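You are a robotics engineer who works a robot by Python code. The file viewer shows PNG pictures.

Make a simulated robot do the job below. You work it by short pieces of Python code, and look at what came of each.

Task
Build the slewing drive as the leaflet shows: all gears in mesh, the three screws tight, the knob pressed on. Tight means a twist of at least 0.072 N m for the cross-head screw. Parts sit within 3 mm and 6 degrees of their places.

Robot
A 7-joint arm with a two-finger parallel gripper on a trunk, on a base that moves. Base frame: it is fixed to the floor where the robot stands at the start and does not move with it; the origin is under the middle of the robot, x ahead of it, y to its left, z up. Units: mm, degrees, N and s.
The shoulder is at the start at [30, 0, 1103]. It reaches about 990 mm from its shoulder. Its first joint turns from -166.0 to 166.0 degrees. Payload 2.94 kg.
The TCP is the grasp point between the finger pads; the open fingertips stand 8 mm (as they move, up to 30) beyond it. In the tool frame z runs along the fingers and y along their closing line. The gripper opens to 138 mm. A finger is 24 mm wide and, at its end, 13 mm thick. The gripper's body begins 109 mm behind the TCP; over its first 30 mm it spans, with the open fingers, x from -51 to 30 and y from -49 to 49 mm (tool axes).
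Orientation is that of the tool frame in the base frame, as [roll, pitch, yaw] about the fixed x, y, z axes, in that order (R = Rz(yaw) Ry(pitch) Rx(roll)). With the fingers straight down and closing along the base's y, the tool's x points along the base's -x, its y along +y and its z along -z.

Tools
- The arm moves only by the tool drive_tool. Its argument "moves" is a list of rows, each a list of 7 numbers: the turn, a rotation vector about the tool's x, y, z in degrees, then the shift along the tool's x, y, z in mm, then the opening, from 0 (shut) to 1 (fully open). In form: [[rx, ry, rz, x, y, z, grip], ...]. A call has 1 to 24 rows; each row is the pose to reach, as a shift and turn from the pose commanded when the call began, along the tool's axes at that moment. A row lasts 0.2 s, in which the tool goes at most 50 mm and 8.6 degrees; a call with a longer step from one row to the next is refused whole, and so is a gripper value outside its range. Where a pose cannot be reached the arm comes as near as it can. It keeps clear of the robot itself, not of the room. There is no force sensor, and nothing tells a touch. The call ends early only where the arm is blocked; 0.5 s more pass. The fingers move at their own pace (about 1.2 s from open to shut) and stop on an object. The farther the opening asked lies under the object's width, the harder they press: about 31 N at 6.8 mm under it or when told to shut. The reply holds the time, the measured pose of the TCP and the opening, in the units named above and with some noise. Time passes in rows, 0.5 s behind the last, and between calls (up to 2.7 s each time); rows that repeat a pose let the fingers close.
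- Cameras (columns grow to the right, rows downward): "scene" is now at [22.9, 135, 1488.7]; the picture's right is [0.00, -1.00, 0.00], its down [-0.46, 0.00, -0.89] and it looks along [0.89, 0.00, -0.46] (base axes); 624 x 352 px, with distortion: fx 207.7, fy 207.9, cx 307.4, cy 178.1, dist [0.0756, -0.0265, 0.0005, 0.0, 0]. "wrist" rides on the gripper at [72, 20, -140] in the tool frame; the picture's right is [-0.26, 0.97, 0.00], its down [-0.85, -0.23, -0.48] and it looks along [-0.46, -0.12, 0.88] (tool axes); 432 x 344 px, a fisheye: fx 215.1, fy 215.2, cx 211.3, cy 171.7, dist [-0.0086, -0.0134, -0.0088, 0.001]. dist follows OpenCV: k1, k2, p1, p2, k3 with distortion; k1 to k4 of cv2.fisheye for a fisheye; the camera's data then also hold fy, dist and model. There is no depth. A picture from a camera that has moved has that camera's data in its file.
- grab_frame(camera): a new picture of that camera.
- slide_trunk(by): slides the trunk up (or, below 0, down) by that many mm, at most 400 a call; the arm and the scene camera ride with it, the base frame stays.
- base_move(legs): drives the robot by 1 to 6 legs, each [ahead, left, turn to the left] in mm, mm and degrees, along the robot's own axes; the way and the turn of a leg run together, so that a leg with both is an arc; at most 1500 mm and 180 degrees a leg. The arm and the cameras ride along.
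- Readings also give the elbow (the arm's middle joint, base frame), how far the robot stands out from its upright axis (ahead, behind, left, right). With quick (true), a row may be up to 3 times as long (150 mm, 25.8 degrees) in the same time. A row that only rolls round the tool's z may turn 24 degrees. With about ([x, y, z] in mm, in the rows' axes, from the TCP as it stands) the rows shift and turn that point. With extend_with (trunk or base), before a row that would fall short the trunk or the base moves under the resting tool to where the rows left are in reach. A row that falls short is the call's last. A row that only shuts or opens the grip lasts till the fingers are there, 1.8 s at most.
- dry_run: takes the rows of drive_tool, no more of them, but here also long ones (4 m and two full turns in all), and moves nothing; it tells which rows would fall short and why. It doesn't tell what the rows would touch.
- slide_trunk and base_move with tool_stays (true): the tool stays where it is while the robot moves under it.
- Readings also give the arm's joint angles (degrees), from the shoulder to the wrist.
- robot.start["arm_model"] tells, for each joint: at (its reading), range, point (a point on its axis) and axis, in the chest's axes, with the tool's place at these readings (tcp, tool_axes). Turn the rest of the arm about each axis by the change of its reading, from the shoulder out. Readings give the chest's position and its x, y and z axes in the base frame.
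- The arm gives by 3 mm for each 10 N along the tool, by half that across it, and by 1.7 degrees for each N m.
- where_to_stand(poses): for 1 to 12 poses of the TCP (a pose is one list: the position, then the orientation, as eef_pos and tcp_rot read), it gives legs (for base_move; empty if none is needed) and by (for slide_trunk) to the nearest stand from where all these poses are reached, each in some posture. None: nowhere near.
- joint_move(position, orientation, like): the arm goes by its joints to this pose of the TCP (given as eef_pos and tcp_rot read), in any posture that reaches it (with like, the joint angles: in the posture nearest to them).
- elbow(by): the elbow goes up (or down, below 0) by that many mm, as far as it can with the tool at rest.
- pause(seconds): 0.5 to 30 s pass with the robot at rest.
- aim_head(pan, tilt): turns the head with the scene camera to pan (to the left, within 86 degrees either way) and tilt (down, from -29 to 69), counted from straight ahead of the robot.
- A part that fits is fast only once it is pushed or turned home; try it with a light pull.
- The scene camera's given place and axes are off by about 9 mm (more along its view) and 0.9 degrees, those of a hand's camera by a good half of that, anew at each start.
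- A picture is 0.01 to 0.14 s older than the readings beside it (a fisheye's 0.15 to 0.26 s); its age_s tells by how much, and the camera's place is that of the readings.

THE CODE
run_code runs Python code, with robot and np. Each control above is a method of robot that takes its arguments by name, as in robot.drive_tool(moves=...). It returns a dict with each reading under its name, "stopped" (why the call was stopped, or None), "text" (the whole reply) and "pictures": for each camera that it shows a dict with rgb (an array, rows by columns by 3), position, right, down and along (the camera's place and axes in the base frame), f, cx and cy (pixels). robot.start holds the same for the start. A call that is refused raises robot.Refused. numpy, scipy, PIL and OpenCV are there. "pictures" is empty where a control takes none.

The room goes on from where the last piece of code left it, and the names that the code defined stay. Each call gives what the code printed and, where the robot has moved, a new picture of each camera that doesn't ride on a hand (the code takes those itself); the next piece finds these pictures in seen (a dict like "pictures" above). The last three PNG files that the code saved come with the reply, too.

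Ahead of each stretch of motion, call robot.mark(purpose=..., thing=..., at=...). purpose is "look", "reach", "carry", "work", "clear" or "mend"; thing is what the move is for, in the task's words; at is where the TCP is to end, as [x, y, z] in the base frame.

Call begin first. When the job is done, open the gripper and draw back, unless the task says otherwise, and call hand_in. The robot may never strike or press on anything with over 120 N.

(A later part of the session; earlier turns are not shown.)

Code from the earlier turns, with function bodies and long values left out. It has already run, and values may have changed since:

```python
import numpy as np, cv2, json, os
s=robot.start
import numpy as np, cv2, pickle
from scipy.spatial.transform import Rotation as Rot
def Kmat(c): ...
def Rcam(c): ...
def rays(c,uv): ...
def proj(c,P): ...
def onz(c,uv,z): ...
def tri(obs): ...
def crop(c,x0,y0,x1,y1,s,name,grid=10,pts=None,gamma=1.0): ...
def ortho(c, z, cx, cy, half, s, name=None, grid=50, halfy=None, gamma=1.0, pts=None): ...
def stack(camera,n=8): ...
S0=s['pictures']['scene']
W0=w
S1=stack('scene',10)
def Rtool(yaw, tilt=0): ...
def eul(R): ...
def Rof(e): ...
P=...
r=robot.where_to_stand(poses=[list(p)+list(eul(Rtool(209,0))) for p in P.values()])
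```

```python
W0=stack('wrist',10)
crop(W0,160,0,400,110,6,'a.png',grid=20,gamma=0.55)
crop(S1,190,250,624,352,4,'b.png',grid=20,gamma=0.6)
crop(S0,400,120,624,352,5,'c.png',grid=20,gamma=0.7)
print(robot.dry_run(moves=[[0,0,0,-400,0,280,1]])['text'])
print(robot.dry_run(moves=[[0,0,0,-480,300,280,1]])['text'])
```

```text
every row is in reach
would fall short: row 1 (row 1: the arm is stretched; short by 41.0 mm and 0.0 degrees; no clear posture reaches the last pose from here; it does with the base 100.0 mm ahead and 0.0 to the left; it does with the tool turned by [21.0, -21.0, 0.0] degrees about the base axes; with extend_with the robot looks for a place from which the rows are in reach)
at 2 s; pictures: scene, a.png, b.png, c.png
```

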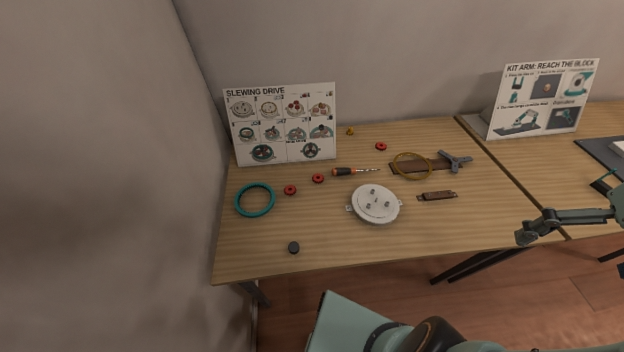

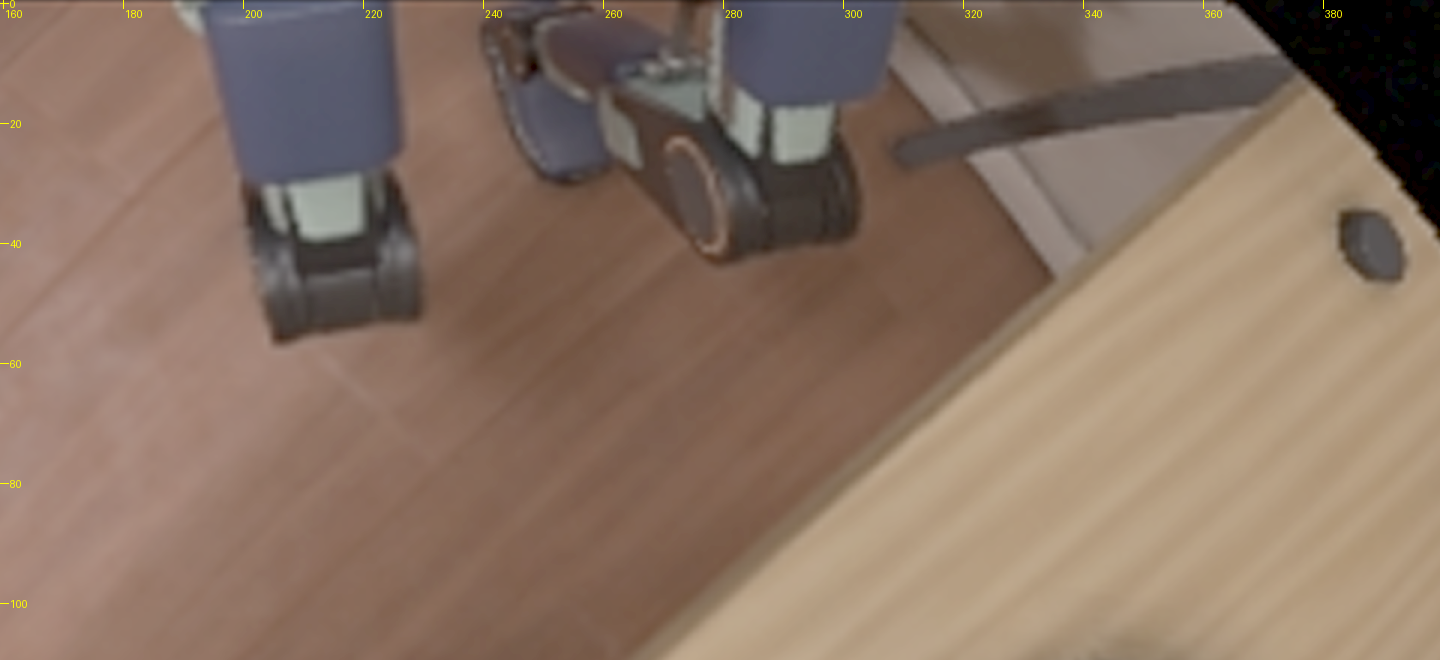

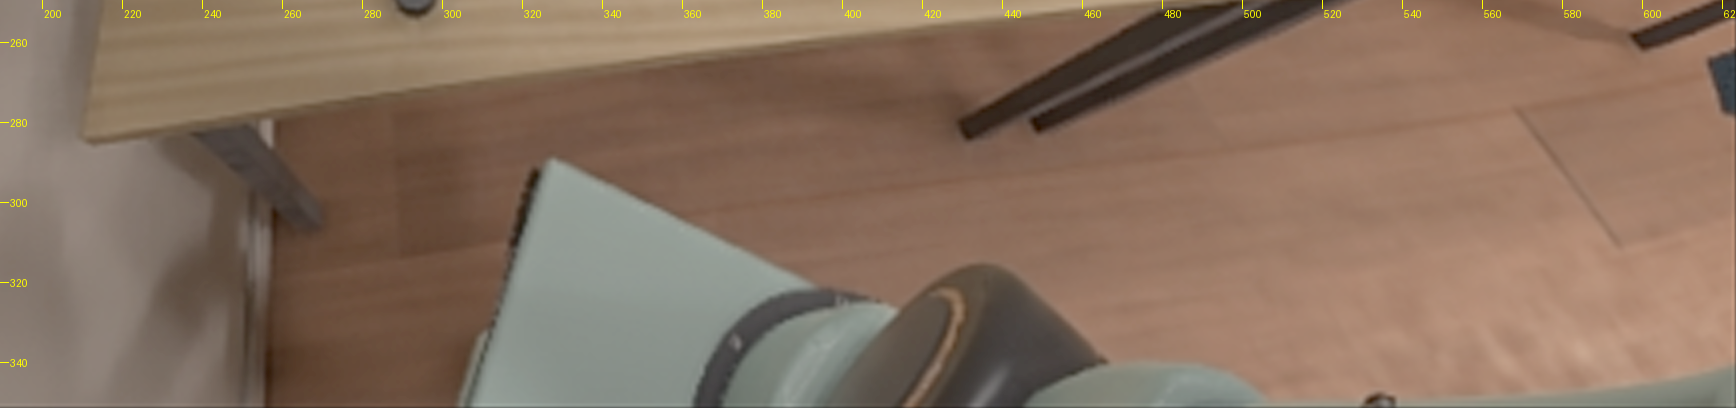

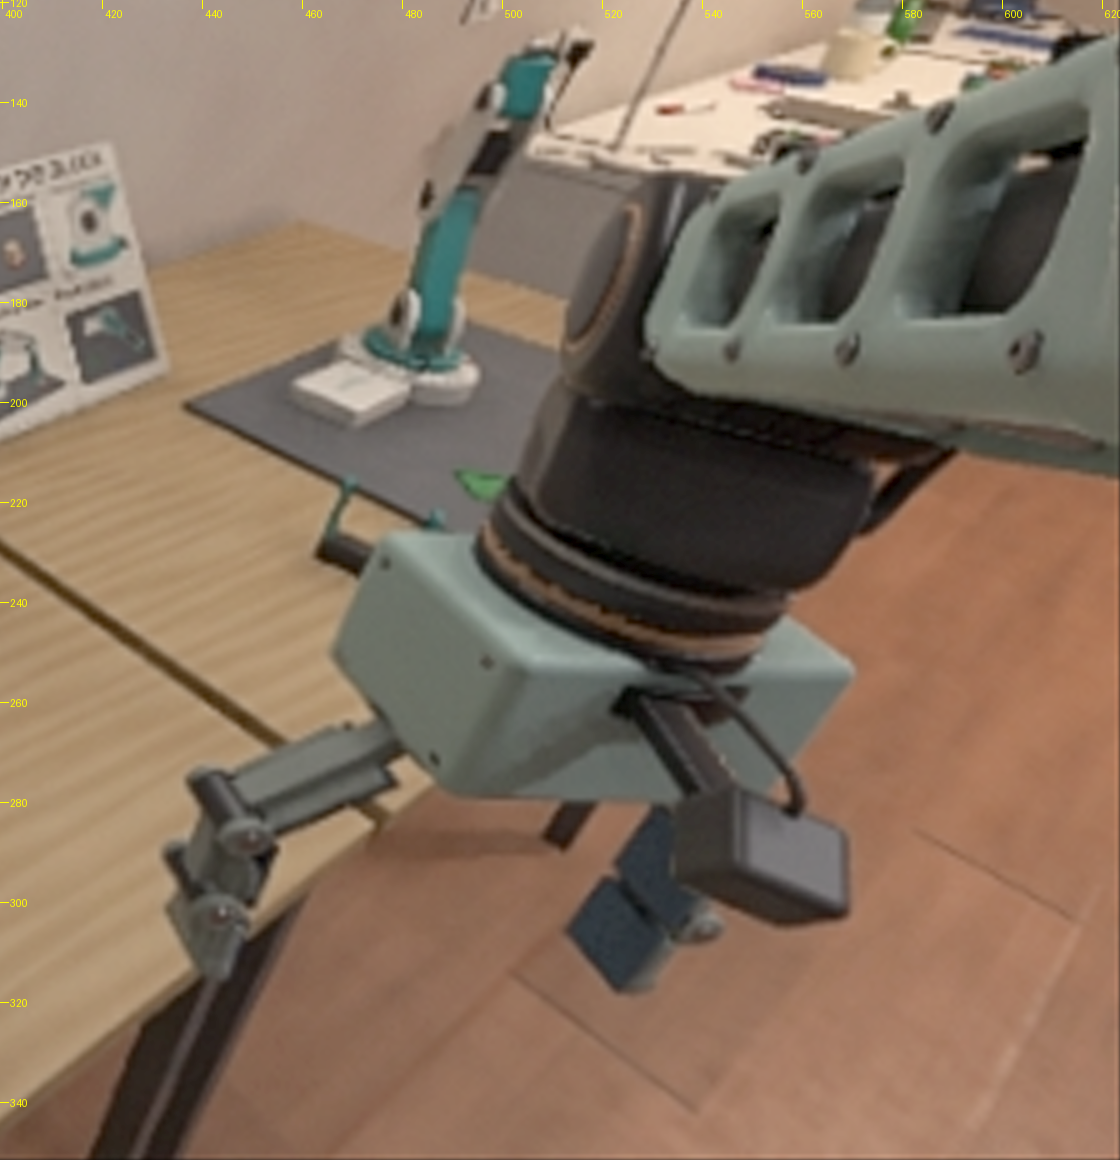

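```python
print(np.std([k['position'] for k in W0['all']],0), [k['age_s'] for k in W0['all']])
# table edge from the head picture
E=onz(S1,(np.array([[633,853],[1700,718],[1100,790]])+.5)/3-.5,778); print(E)
d=E[1]-E[0]; print('edge heading',np.degrees(np.arctan2(d[1],d[0]))+90)
robot.mark(purpose='reach',thing='work place in front of the housing',at=[476,-105,1076])
r=robot.base_move(legs=[[106,-107,29]])
print(r['text'])
r=robot.aim_head(pan=-8,tilt=56)
S2=stack('scene',10)
crop(S2,0,0,624,352,3,'s2.png',grid=50)
W1=stack('wrist',10)
crop(W1,0,0,432,344,3,'w1.png',grid=50)
```

```text
[0. 0. 0.] [0.172, 0.172, 0.172, 0.172, 0.172, 0.172, 0.172, 0.172, 0.172, 0.172]
[[  23.01  476.08  778.  ]
 [ 566.36 -496.36  778.  ]
 [ 246.1    71.78  778.  ]]
edge heading 29.194572623984378
t: 3.6
eef_pos: [475.3, -106.7, 1076.7]
tcp_rot: [179.9, 0.1, -150.9]
grip_width: 138.2
joint angles: [26.2, -6.8, -9.9, 121.5, -1.3, 65.2, -35.5]
elbow: [146.5, -68.4, 1463.6]
trunk travel left (down, up): [-324.0, 130.0]
robot x, y, heading: [126.3, -72.0, 29.2]
stands out: [340.0, 283.0, 283.0, 288.0]
chest position: [127.3, -76.3, 1103.2]
chest axes: [[0.8741, 0.4857, 0.0001], [-0.4857, 0.8741, -0.0002], [-0.0002, 0.0001, 1.0]]
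head pan, tilt: [22.0, 51.9]
at 5 s; pictures: scene, s2.png, w1.png
```

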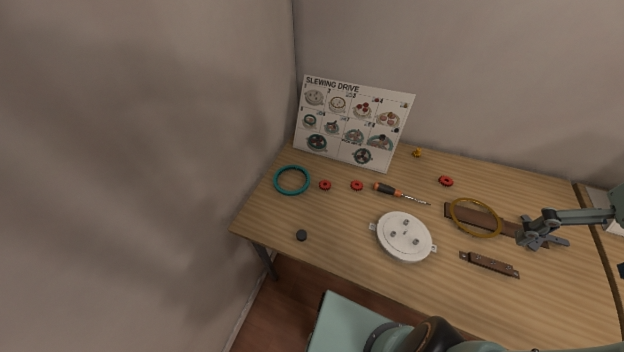

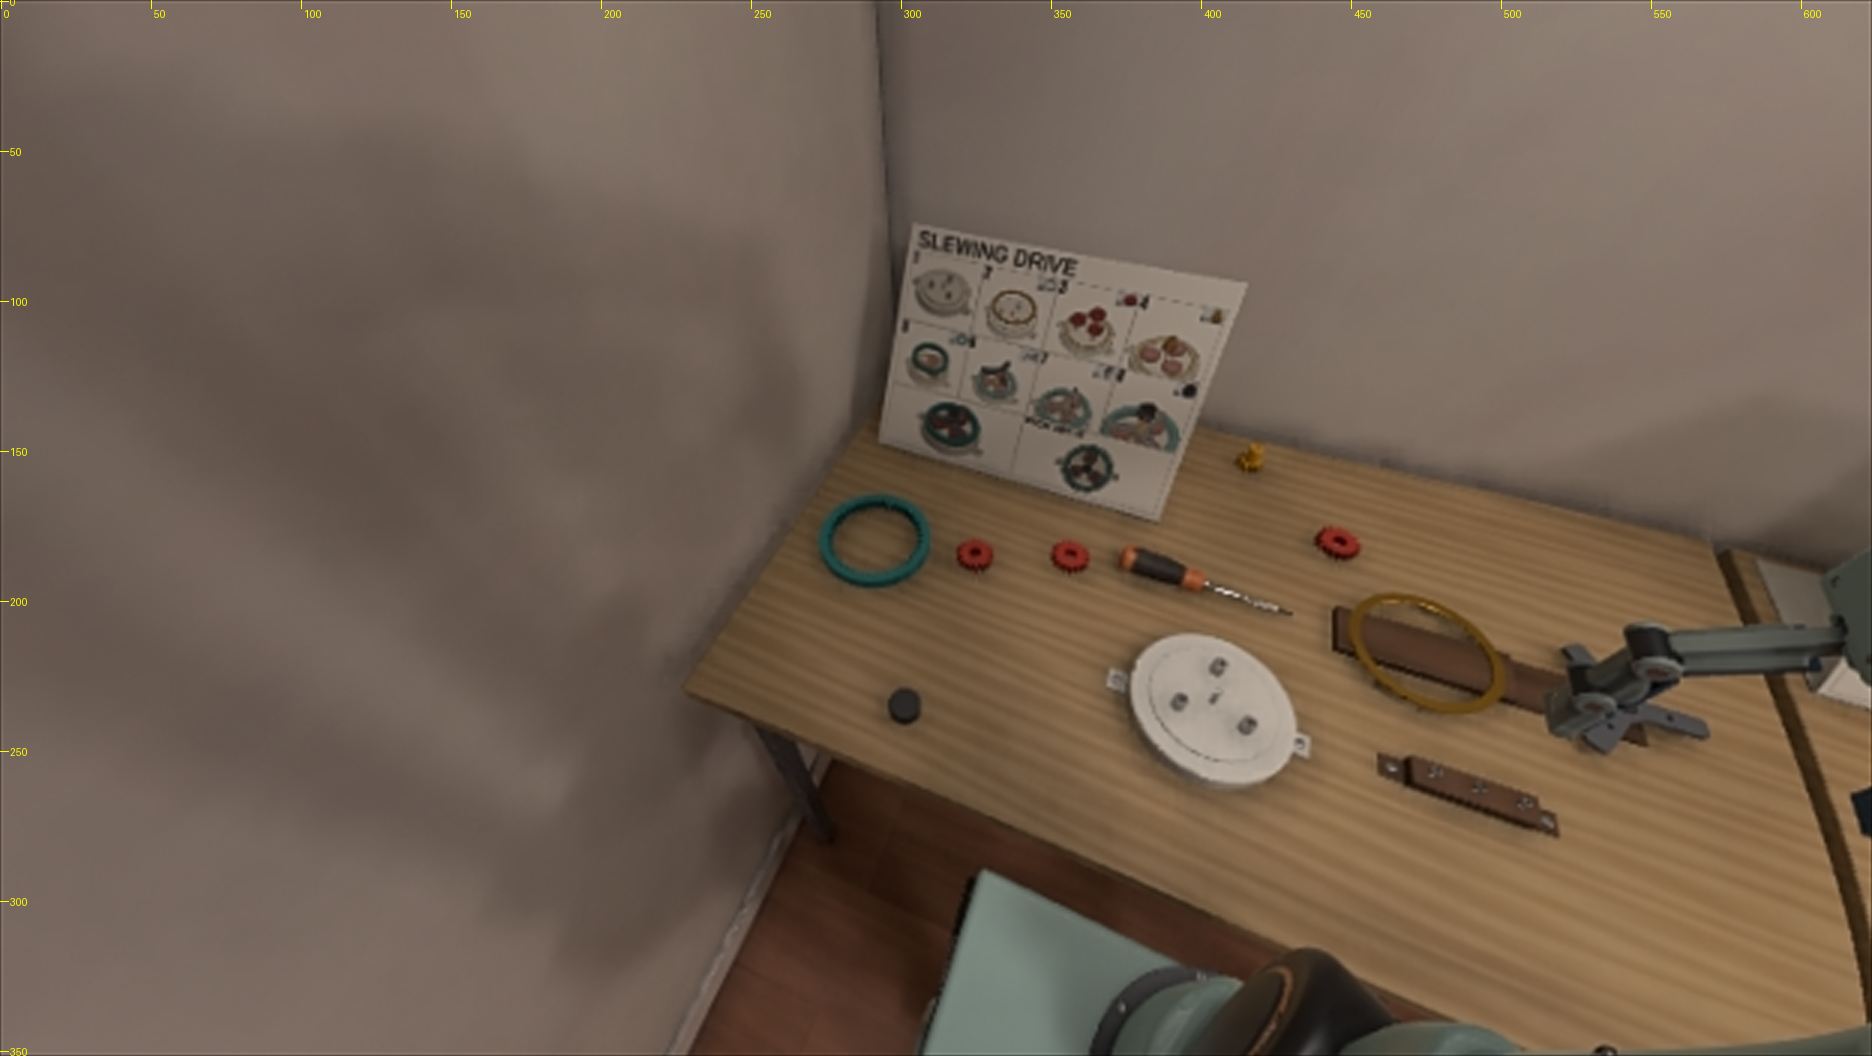

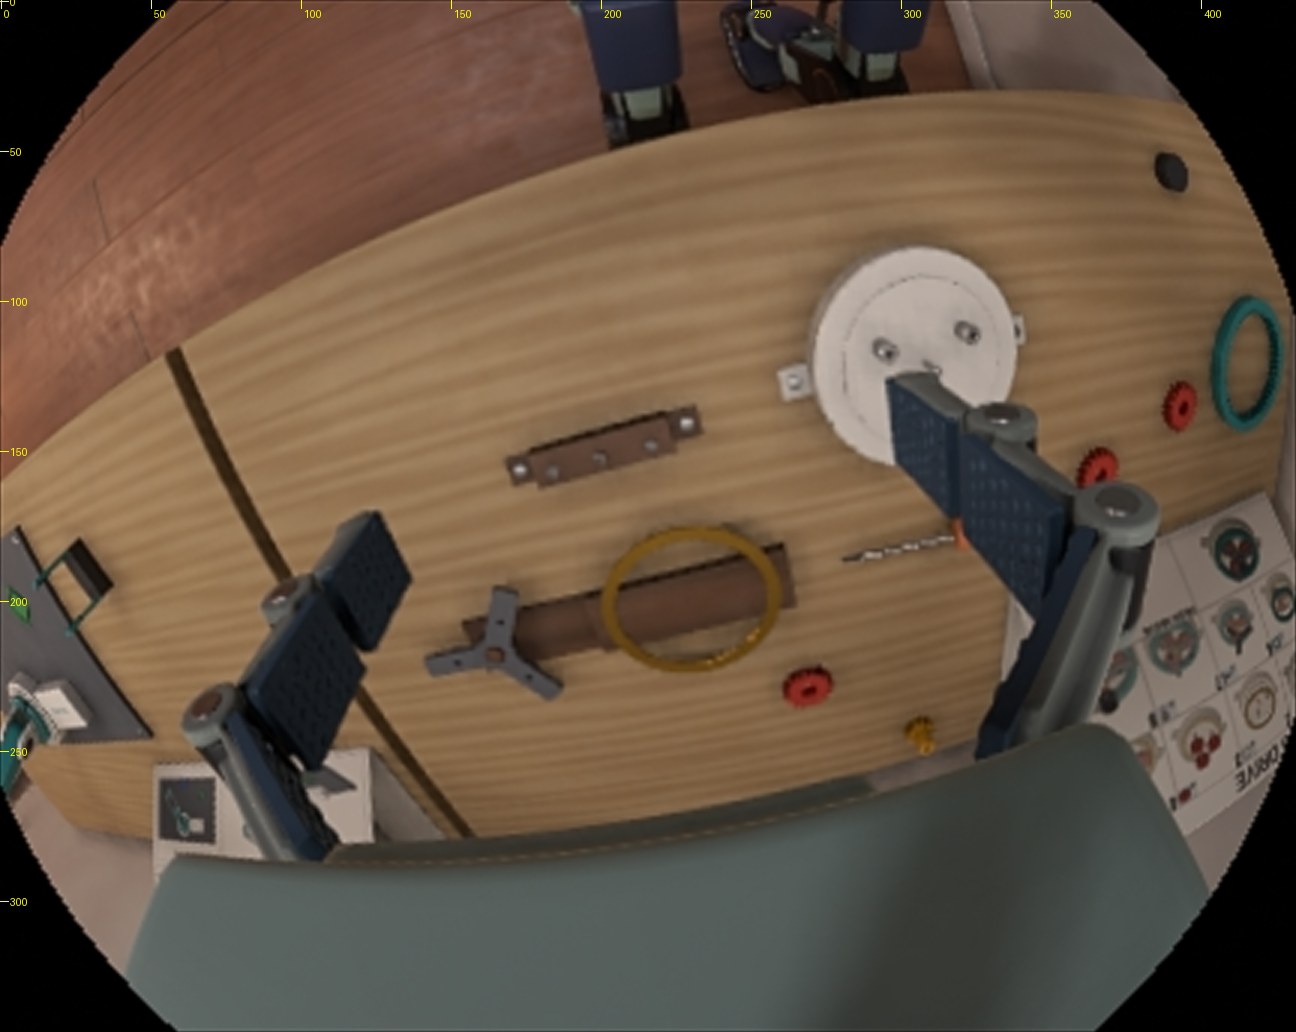

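```python
print(r['text'])
print({k:v for k,v in S2.items() if k not in('rgb','all')})
for C in (S2,W1):
    a=C['all']; print([np.abs(a[0]['rgb'].astype(int)-k['rgb']).mean().round(2) for k in a])
print({k:v for k,v in seen['scene'].items() if k not in('rgb','all')})
print(open('now.json').read()[:1500]); print(os.listdir('pics'))
```

```text
t: 4.6
eef_pos: [475.8, -106.9, 1076.6]
tcp_rot: [179.9, 0.1, -150.9]
grip_width: 138.2
joint angles: [26.2, -6.8, -10.0, 121.5, -1.3, 65.2, -35.6]
elbow: [146.5, -68.4, 1463.6]
trunk travel left (down, up): [-324.0, 130.0]
robot x, y, heading: [126.6, -72.1, 29.2]
stands out: [340.0, 283.0, 283.0, 288.0]
chest position: [127.8, -76.5, 1103.2]
chest axes: [[0.8739, 0.4861, 0.0], [-0.4861, 0.8739, 0.0], [0.0, 0.0, 1.0]]
head pan, tilt: [22.0, 51.9]
cut short: leg 1
{'position': array([  44.9,   67.3, 1448.1]), 'right': array([ 0.78, -0.63, -0.  ]), 'down': array([-0.49, -0.61, -0.62]), 'along': array([ 0.39,  0.48, -0.79]), 'f': 207.7, 'cx': 307.4, 'cy': 178.1, 'fy': 207.9, 'dist': array([ 0.08, -0.03,  0.  ,  0.  ,  0.  ]), 'model': 'radial', 'age_s': 0.038}
[np.float64(0.0), np.float64(0.82), np.float64(0.82), np.float64(0.82), np.float64(0.82), np.float64(0.82), np.float64(0.82), np.float64(0.82), np.float64(0.82), np.float64(0.82)]
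[np.float64(0.0), np.float64(10.64), np.float64(6.68), np.float64(11.42), np.float64(4.41), np.float64(4.33), np.float64(0.92), np.float64(3.15), np.float64(3.27), np.float64(2.9)]
{'position': array([  44.9,   67.3, 1448.1]), 'right': array([ 0.78, -0.63,  0.  ]), 'down': array([-0.49, -0.61, -0.62]), 'along': array([ 0.39,  0.48, -0.79]), 'f': 207.7, 'cx': 307.4, 'cy': 178.1, 'fy': 207.9, 'dist': array([ 0.08, -0.03,  0.  ,  0.  ,  0.  ]), 'model': 'radial', 'age_s': 0.038}
{"scene": "pics/074_scene"}
['001_scene.png', '073_wrist.json', '061_scene.json', '054_scene.json', '057_scene.png', '069_wrist.json', '074_scene.png', '063_scene.png', '040_wrist.png', '009_scene.png', '041_wrist.json', '067_wrist.png', '000_scene.png', '071_wrist.json', '044_wrist.json', '062_scene.png', '013_scene.png', '051_scene.json', '072_wrist.png', '010_scene.png', '069_wrist.png', '014_scene.json', '060_scene.png', '011_scene.png', '006_scene.png', '066_wrist.png', '009_scene.json', '042_wrist.png', '056_scene.png', '046_wrist.json', '007_scene.png', '071_wrist.png', '073_wrist.png', '043_wrist.json', '064_wrist.png', '059_scene.png', '011_scene.json', '060_scene.json', '000_wrist.json', '062_scene.json', '048_wrist.json', '000_scene.json', '041_wrist.png', '065_wrist.png', '039_wrist.json', '054_scene.png', '059_scene.json', '005_scene.png', '040_wrist.json', '074_scene.json', '045_wrist.png', '013_scene.json', '048_wrist.png', '005_scene.json', '014_scene.png', '066_wrist.json', '051_scene.png', '000_wrist.png', '044_wrist.png', '002_wrist.png', '064_wrist.json', '038_scene.png', '045_wrist.json', '006_scene.json', '065_wrist.json', '058_scene.json', '055_scene.png', '007_scene.json', '002_wrist.json', '058_scene.png', '068_wrist.png', '008_scene.png', '043_wrist.png', '042_wrist.json',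 '047_wrist.png', '039_wrist.png', '004_scene.json', '070_wrist.json', '038_scene.json', '047_wrist.json', '010_scene.json', '012_scene.png', '057_scene.json', '004_scene.png', '055_scene.json', '056_scene.json', '063_scene.json', '008_scene.json', '068_wrist.json', '072_wrist.json', '046_wrist.png', '061_scene.png', '001_scene.json', '012_scene.json', '067_wrist.json', '070_wrist.png']
at 5 s; pictures: none, as the robot has not moved
```

```python
print(r['stopped'])
print([k['rgb'].mean((0,1)).round(1) for k in W1['all']])
f3=lambda a:(np.array(a)+.5)/3-.5
for nm,a in [('BL',[(S1,(715,500)),(S2,(878,442)),(W1,(1265,492))]),('BR',[(S1,(1008,474)),(S2,(1160,521)),(S0,(806,792))]),('TL',[(S1,(667,266)),(S2,(913,222)),(S0,(356,677))]),('TR',[(S1,(1005,244)),(S2,(1248,283)),(S0,(754,578))]),
  ('hL',[(S1,(1260,594)),(S2,(1392,768)),(W1,(687,424)),(W0,(882,567))]),('hR',[(S1,(1364,585)),(S2,(1546,821)),(W1,(519,470)),(W0,(767,654))]),
  ('r3',[(S1,(1144,437)),(S2,(1339,540)),(W1,(808,690))]),('r1',[(S1,(871,567)),(S2,(975,551)),(W1,(1182,407)),(W0,(1246,321))]),
  ('spider',[(S1,(1366,479)),(W1,(495,656))]),('knob',[(S1,(881,741)),(S2,(904,703)),(W1,(1175,171)),(W0,(1169,122))])]:
    print(nm,tri([(c,f3(u)) for c,u in a]))
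motion = r'''
from scipy.spatial.transform import Slerp
LOG=[]
class St: pass
st=St()
def note(r):
    st.p=np.array(r['eef_pos'],float); st.R=Rof(r['tcp_rot']); st.w=r['grip_width']; st.q=r['joint angles']; st.r=r
def sync():
    st.cp=st.p.copy(); st.cR=st.R.copy()
def show():
    z=st.R[:,2]; x=st.R[:,0]
    print('t',st.r['t'],'pos',st.p,'rot',st.r['tcp_rot'],'w',st.w,'q',st.q,'| cmd-meas',st.cp-st.p,np.degrees(Rot.from_matrix(st.cR@st.R.T).as_rotvec()),'stopped',st.r['stopped'])
def rowsof(poses,p0=None,R0=None):
    p0=st.cp if p0 is None else p0; R0=st.cR if R0 is None else R0
    return [[float(v) for v in list(np.degrees(Rot.from_matrix(R0.T@R).as_rotvec()))+list(R0.T@(p-p0))+[min(1,max(0,g))]] for p,R,g in poses]
def drive(poses,**kw):
    # poses: list of (p,R,grip); one row each
    for i in range(0,len(poses),24):
        ch=poses[i:i+24]
        r=robot.drive_tool(moves=rowsof(ch),**kw); note(r)
        LOG.append((ch,{k:v for k,v in r.items() if k!='pictures'}))
        st.cp,st.cR,st.g=np.array(ch[-1][0],float),ch[-1][1].copy(),ch[-1][2]
        extra=[l for l in r['text'].split('\n') if l.split(':')[0] not in('t','eef_pos','tcp_rot','grip_width','joint angles','elbow','trunk travel left (down, up)','robot x, y, heading','stands out','chest position','chest axes','head pan, tilt')]
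        if r['stopped'] or extra:
            print('NOTE',r['stopped'],extra)
            if r['stopped'] or any('short' in e or 'block' in e for e in extra):
                show(); raise RuntimeError('stopped')
    show(); return r
def path(wps,v=42,wv=7.5,start=None,ease=True,smooth=0.3):
    # wps: list of (p,R,grip) ; rows along a corner-rounded path, v mm and wv degrees per row at most
    K=[start or (st.cp,st.cR,st.g)]+[(np.array(p,float),R,g) for p,R,g in wps]
    L=[max(np.linalg.norm(b[0]-a[0])/v,np.degrees(Rot.from_matrix(a[1].T@b[1]).magnitude())/wv,1e-3) for a,b in zip(K,K[1:])]
    T=np.r_[0,np.cumsum(L)]; sl=Slerp(T,Rot.from_matrix([k[1] for k in K]))
    P=np.array([k[0] for k in K]); G=np.array([k[2] for k in K],float)
    n=int(np.ceil(T[-1]-1e-6)); n=max(n,1)
    if ease and n>=3:
        w=np.r_[0.5,np.ones(int(np.ceil(T[-1]-1.4))),0.6,0.3]
    else: w=np.ones(n)
    ts=np.cumsum(w)/w.sum()*T[-1]; ts[-1]=T[-1]
    f=lambda t:np.array([np.interp(t,T,P[:,k]) for k in range(3)])
    out=[]
    for t in ts:
        h=min(smooth*3,t,T[-1]-t)
        p=np.mean([f(t+d) for d in np.linspace(-h,h,5)],0)
        out.append((p,sl([t]).as_matrix()[0],float(np.interp(t,T,G))))
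    return out
def go(wps,**kw): return drive(path(wps,**kw))
def dry(wps):
    print(robot.dry_run(moves=rowsof([(np.array(p,float),R,g) for p,R,g in wps]))['text'])
def grip(w): return w/138.2
H0=29.2
U=np.array([np.cos(np.radians(H0)),np.sin(np.radians(H0)),0]); V=np.array([-U[1],U[0],0]); Z=np.array([0,0,1.])
def uv(u,v,z): return u*U+v*V+z*Z
def touv(p): return np.array([p@U,p@V,p[2]])
VIEWS={}
def snap(name,n=6):
    c=stack('wrist',n); c.pop('all'); c['p']=st.p.copy(); c['R']=st.R.copy(); c['w']=st.w; c['cp']=st.cp.copy(); c['cR']=st.cR.copy(); c['q']=st.q
    VIEWS[name]=c; pickle.dump(VIEWS,open('views.pkl','wb')); return c
'''
open('motion.py','w').write(motion); exec(motion)
note(r); sync(); st.g=1.0
W1['p']=st.p.copy(); W1['R']=st.R.copy(); W1['w']=138.2; VIEWS['W1']=W1
W0['p']=np.array(s['eef_pos']); W0['R']=Rof(s['tcp_rot']); W0['w']=138.2; VIEWS['W0']=W0
for c in (W0,W1): print(c['R'].T@(c['position']-c['p']), (c['R'].T@Rcam(c)).T.round(4).tolist())
```

```text
None
[array([103.7,  86.1,  69.5]), array([91.3, 75.5, 60.7]), array([95.9, 79.5, 64. ]), array([90.4, 74.8, 60.1]), array([98.6, 81.7, 65.9]), array([108.8,  90.4,  73.1]), array([103.1,  85.5,  69.1]), array([107.4,  89.2,  72.1]), array([107.5,  89.3,  72.2]), array([107.1,  89. ,  71.9])]
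BL (array([420.32, 644.95, 794.97]), [array([0.47, 0.56]), array([-0.63,  0.92]), array([0.49, 1.94])])
BR (array([645.98, 294.21, 770.68]), [array([-0.56, -0.21]), array([-0.97,  0.56]), array([ 1.07, -1.04])])
TL (array([ 565.16,  733.42, 1041.75]), [array([-0.28, -0.71]), array([0.  , 0.55]), array([0.09, 0.14])])
TR (array([ 763.99,  365.35, 1045.26]), [array([-0.28, -0.05]), array([-0.89,  0.73]), array([ 0.58, -0.75])])
hL (array([538.21, -54.66, 799.83]), [array([ 0.01, -0.  ]), array([-1.78,  0.14]), array([ 0.22, -1.45]), array([-0.29,  2.76])])
hR (array([ 596.16, -162.57,  804.6 ]), [array([-0.5 , -0.61]), array([-2.25,  0.13]), array([-0.48, -2.17]), array([-0.39,  2.6 ])])
r3 (array([753.16, 121.18, 811.07]), [array([ 0.25, -0.13]), array([-0.97,  1.26]), array([0.26, 1.79])])
r1 (array([392.8 , 397.96, 796.1 ]), [array([-0.08,  1.44]), array([-1.03,  2.07]), array([1.17, 1.62]), array([0.87, 3.27])])
spider (array([ 748.44, -153.93,  834.64]), [array([-0.06, -0.27]), array([-0.13, -0.43])])
knob (array([198.16, 294.22, 794.19]), [array([0.25, 1.27]), array([-0.72,  2.04]), array([1.05, 1.58]), array([1.25, 2.13])])
[  73.74   20.41 -138.86] [[-0.26, 0.9656, 0.0023], [-0.8494, -0.2276, -0.4762], [-0.4593, -0.1258, 0.8793]]
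[  73.5    20.12 -139.69] [[-0.263, 0.9648, 0.0024], [-0.8501, -0.2305, -0.4735], [-0.4562, -0.1266, 0.8808]]
at 5 s; pictures: none, as the robot has not moved
```

```python
Rl=Rtool(209.2-5,-41); pl=uv(700,140,985)
print(pl, pl+Rl@np.array([72,20,-140]))
cam={**W1,'position':pl+Rl@np.array([72,20,-140])}
Rtc=W1['R'].T@Rcam(W1); M=Rl@Rtc; cam['right'],cam['down'],cam['along']=M.T
print(proj(cam,[[425,650,785],[635,292,785],[565,733,1042],[764,365,1045]]))
dry([(pl,Rl,1)])
robot.mark(purpose='look',thing='leaflet',at=pl.tolist())
go([(pl,Rl,1)])
L1=snap('L1',10)
im=crop(L1,0,0,432,344,4,None,grid=0).rotate(180); im.save('a.png')
```

```text
[542.75 463.71 985.  ] [ 401.21  422.03 1043.42]
[[334.55  -5.18]
 [ 73.06  87.01]
 [391.69 199.33]
 [130.03 263.88]]
every row is in reach
NOTE None ["joints allow a turn about the tool's z of: [180.0, -270.0]"]
t 8.2 pos [542.7 462.7 985. ] rot [-179.9, 40.7, -155.7] w 138.2 q [-37.8, 31.7, -4.5, 98.8, -55.6, 27.4, 85.2] | cmd-meas [0.05 1.01 0.  ] [ 0.19 -0.24 -0.03] stopped None
at 8 s; pictures: scene, a.png
```

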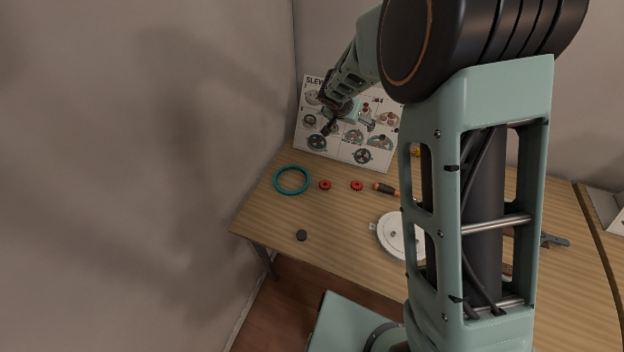

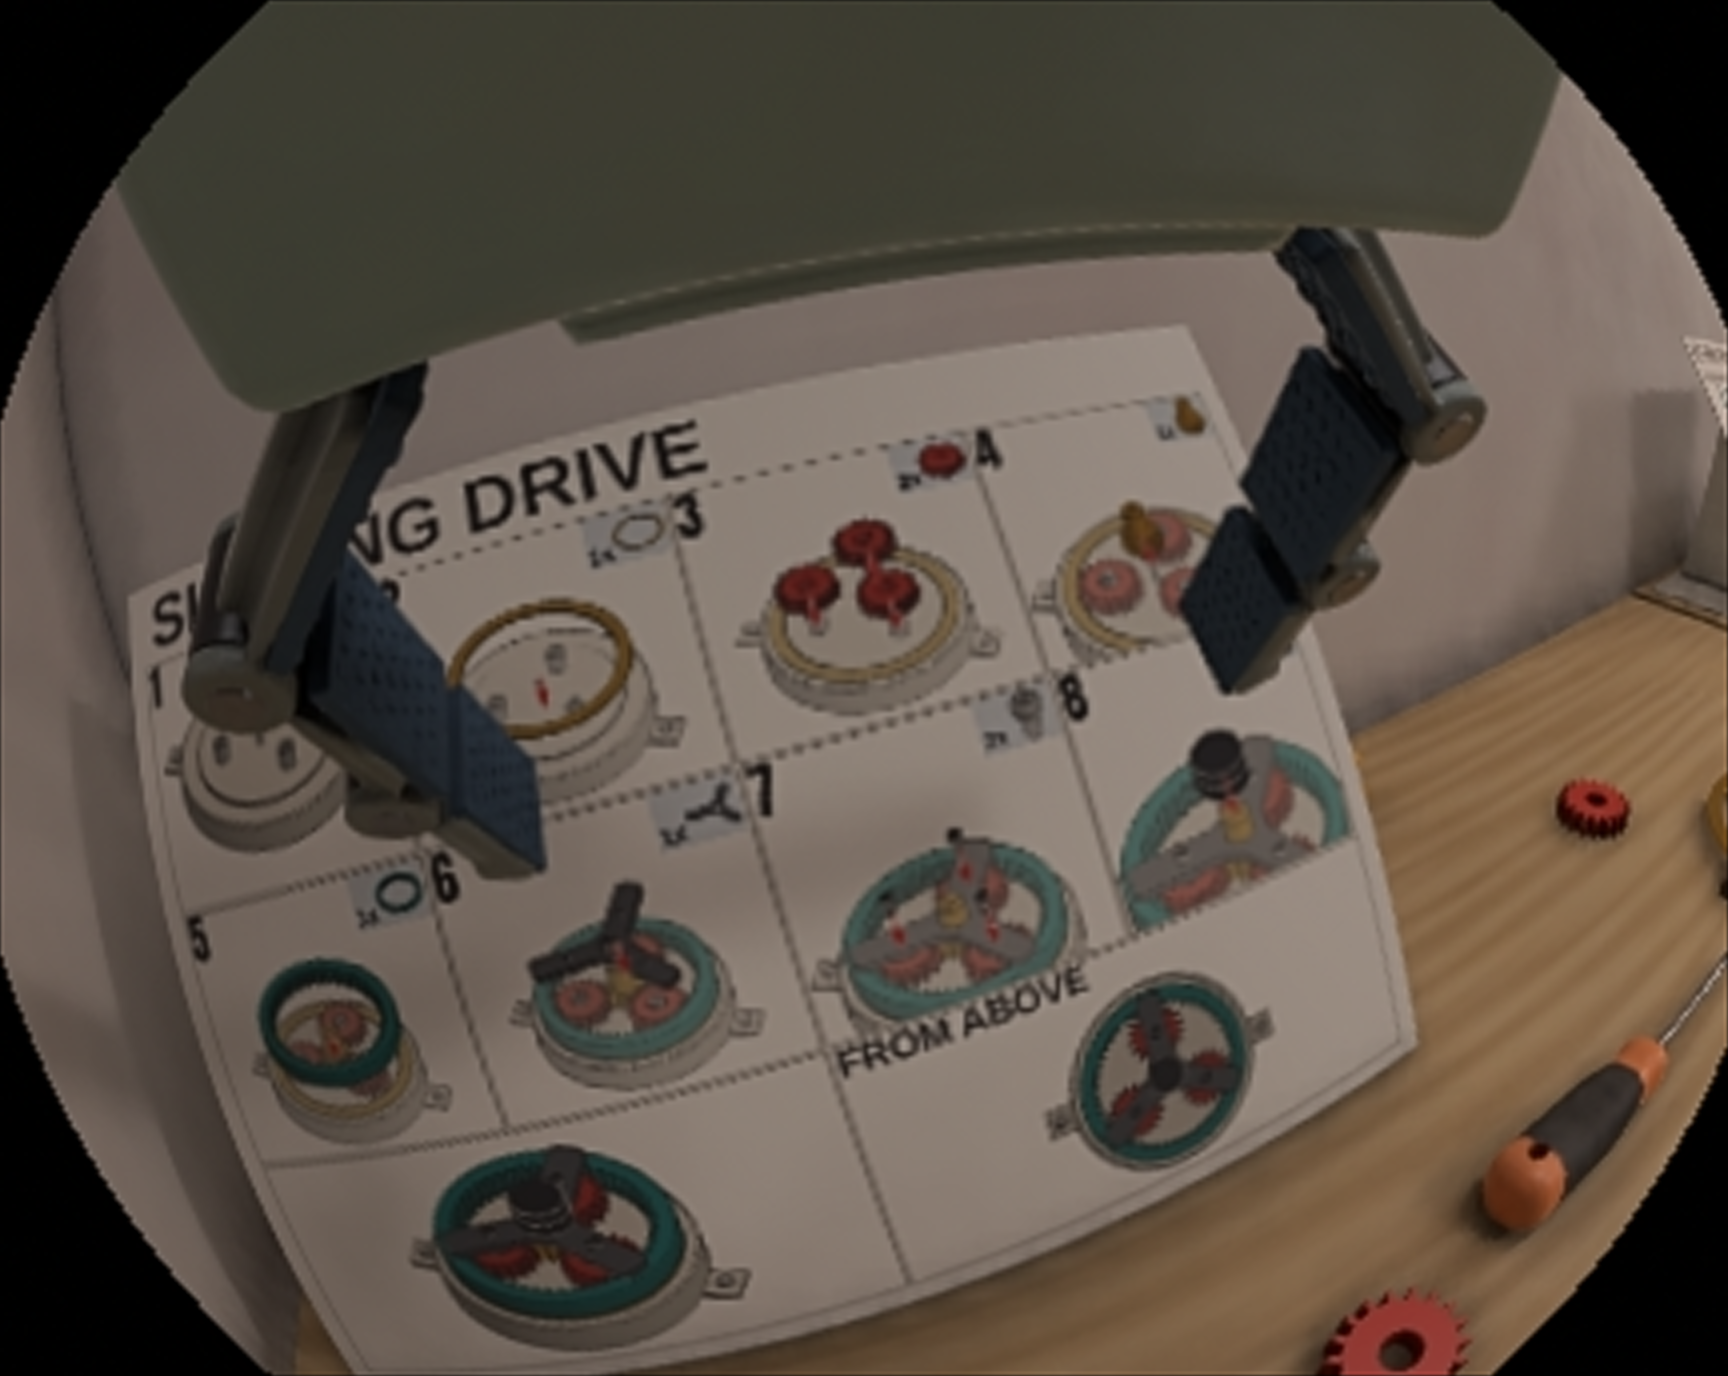

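```python
R180=L1['rgb'][::-1,::-1].copy()
crop(R180,190,160,345,300,10,'a.png',grid=0,gamma=0.7)
crop(R180,55,205,200,344,10,'b.png',grid=0,gamma=0.7)
crop(R180,105,90,315,205,8,'c.png',grid=0,gamma=0.7)
```

```text
at 8 s; pictures: a.png, b.png, c.png
```

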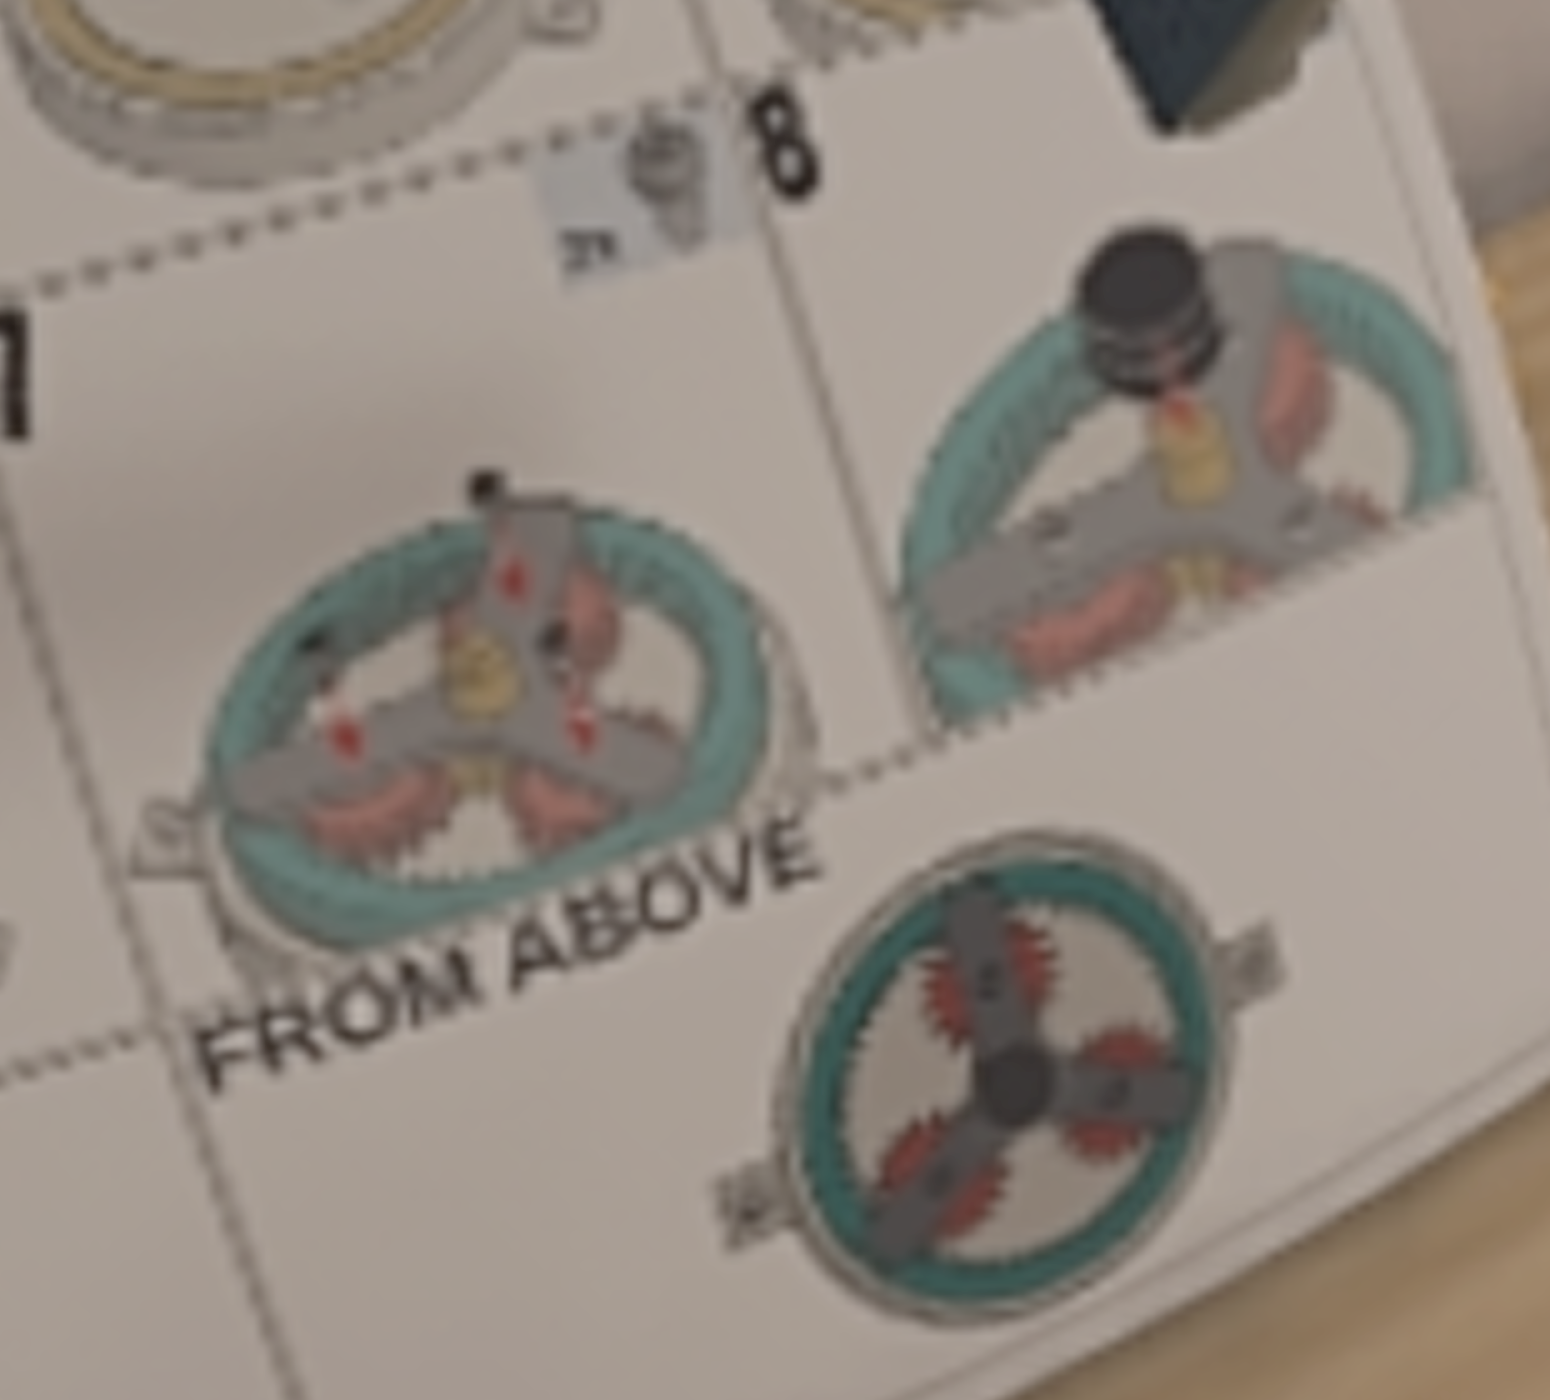

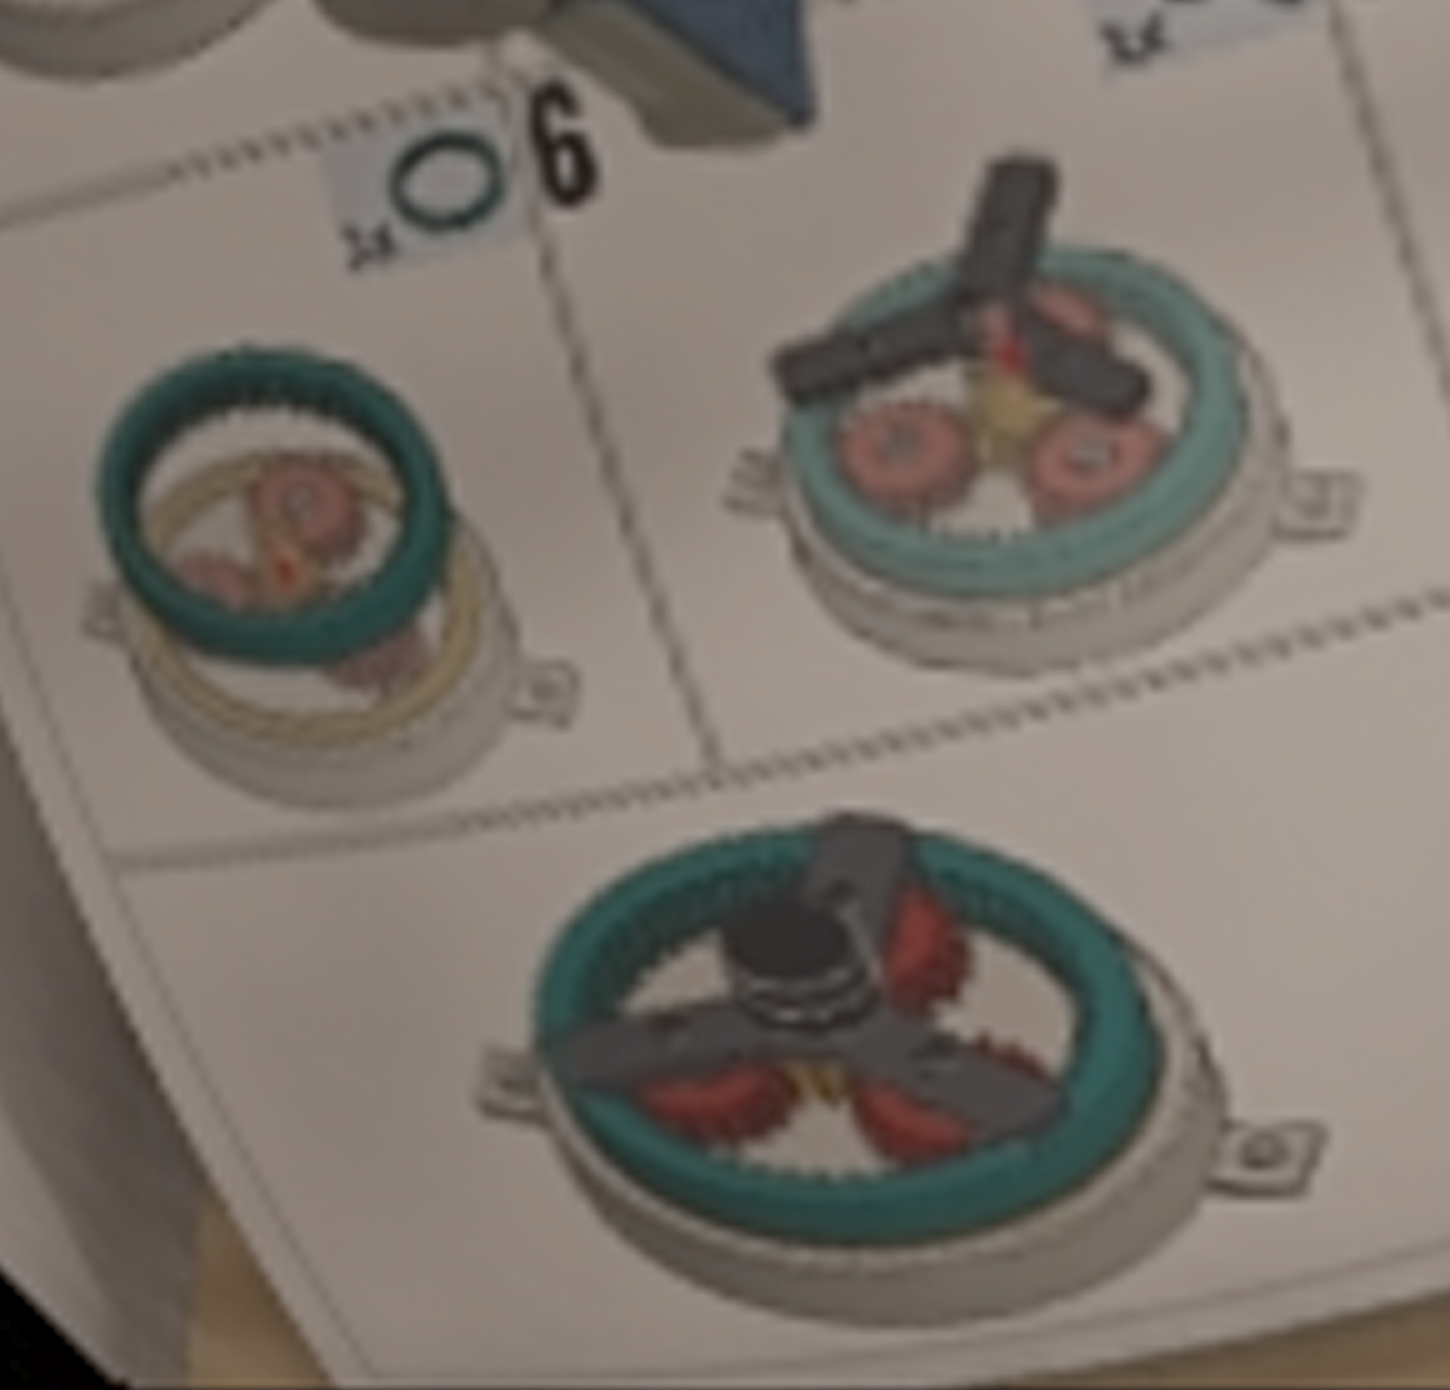

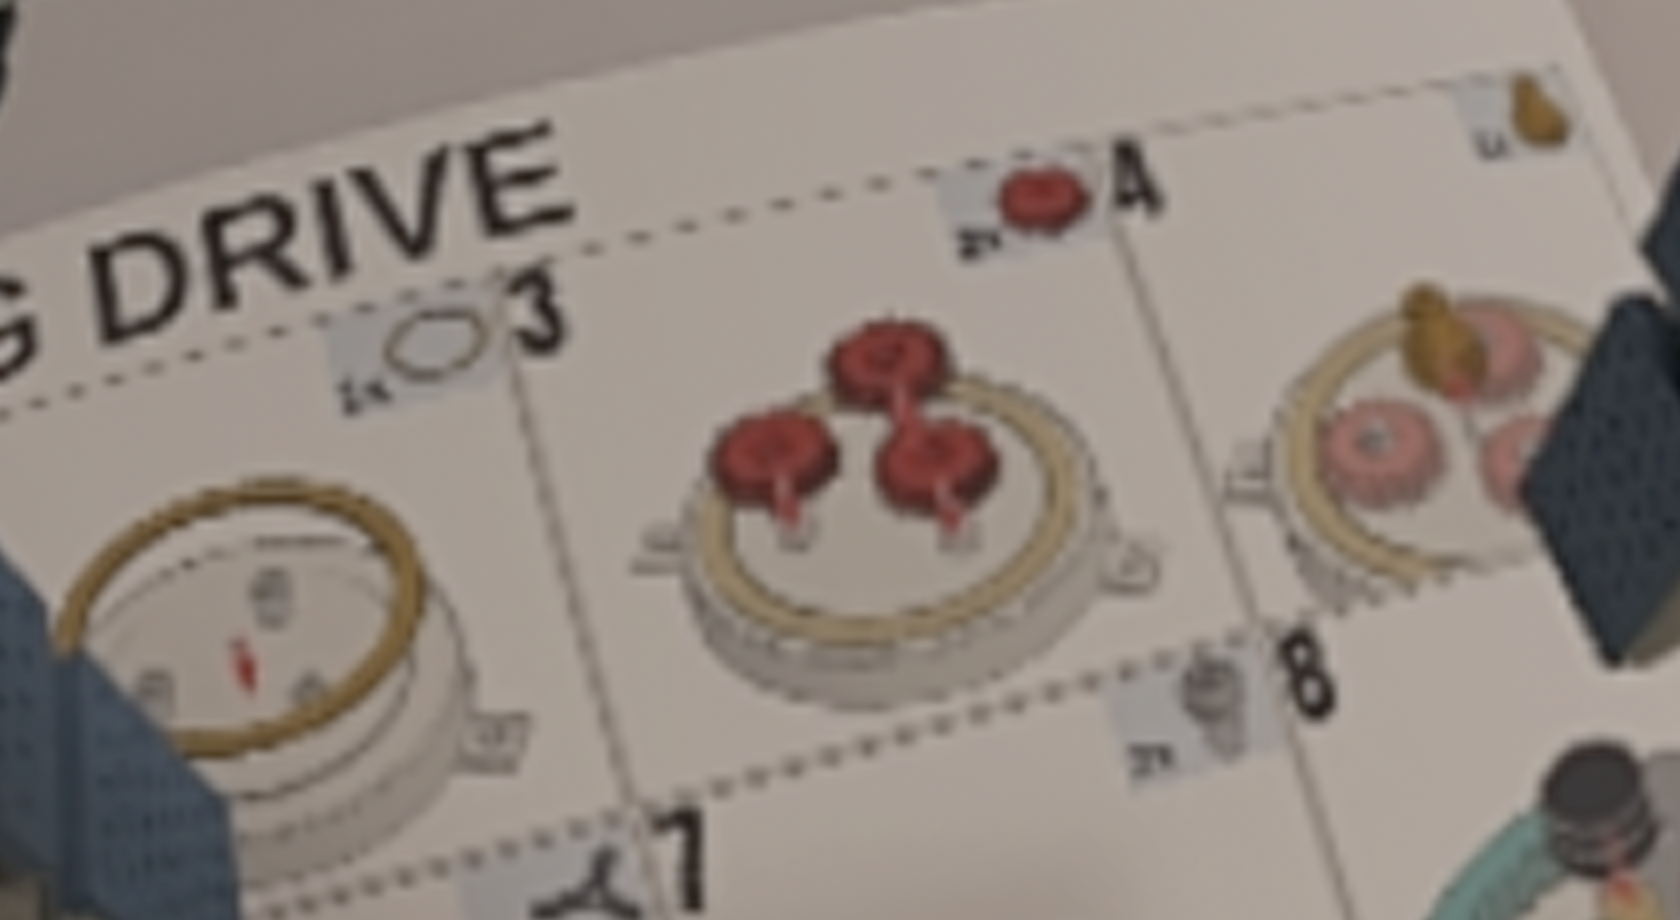

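```python
Rv=Rtool(209.2,0)
robot.mark(purpose='reach',thing='brass ring (passing over the housing)',at=[458,88,895])
go([(np.array([458,88,895.]),Rv,1)])
H1=snap('H1',10)
crop(H1,0,0,432,344,4,'a.png',grid=50)
crop(H1,120,40,320,240,8,'b.png',grid=10)
```

```text
NOTE None ["joints allow a turn about the tool's z of: [240.0, -230.0]"]
t 11.1 pos [456.9  87.  894.5] rot [179.8, -0.1, -150.7] w 138.2 q [19.8, 15.0, 18.4, 133.2, -8.4, 33.0, 4.9] | cmd-meas [1.1 1.  0.5] [-0.13 -0.18 -0.1 ] stopped None
at 11 s; pictures: scene, a.png, b.png
```

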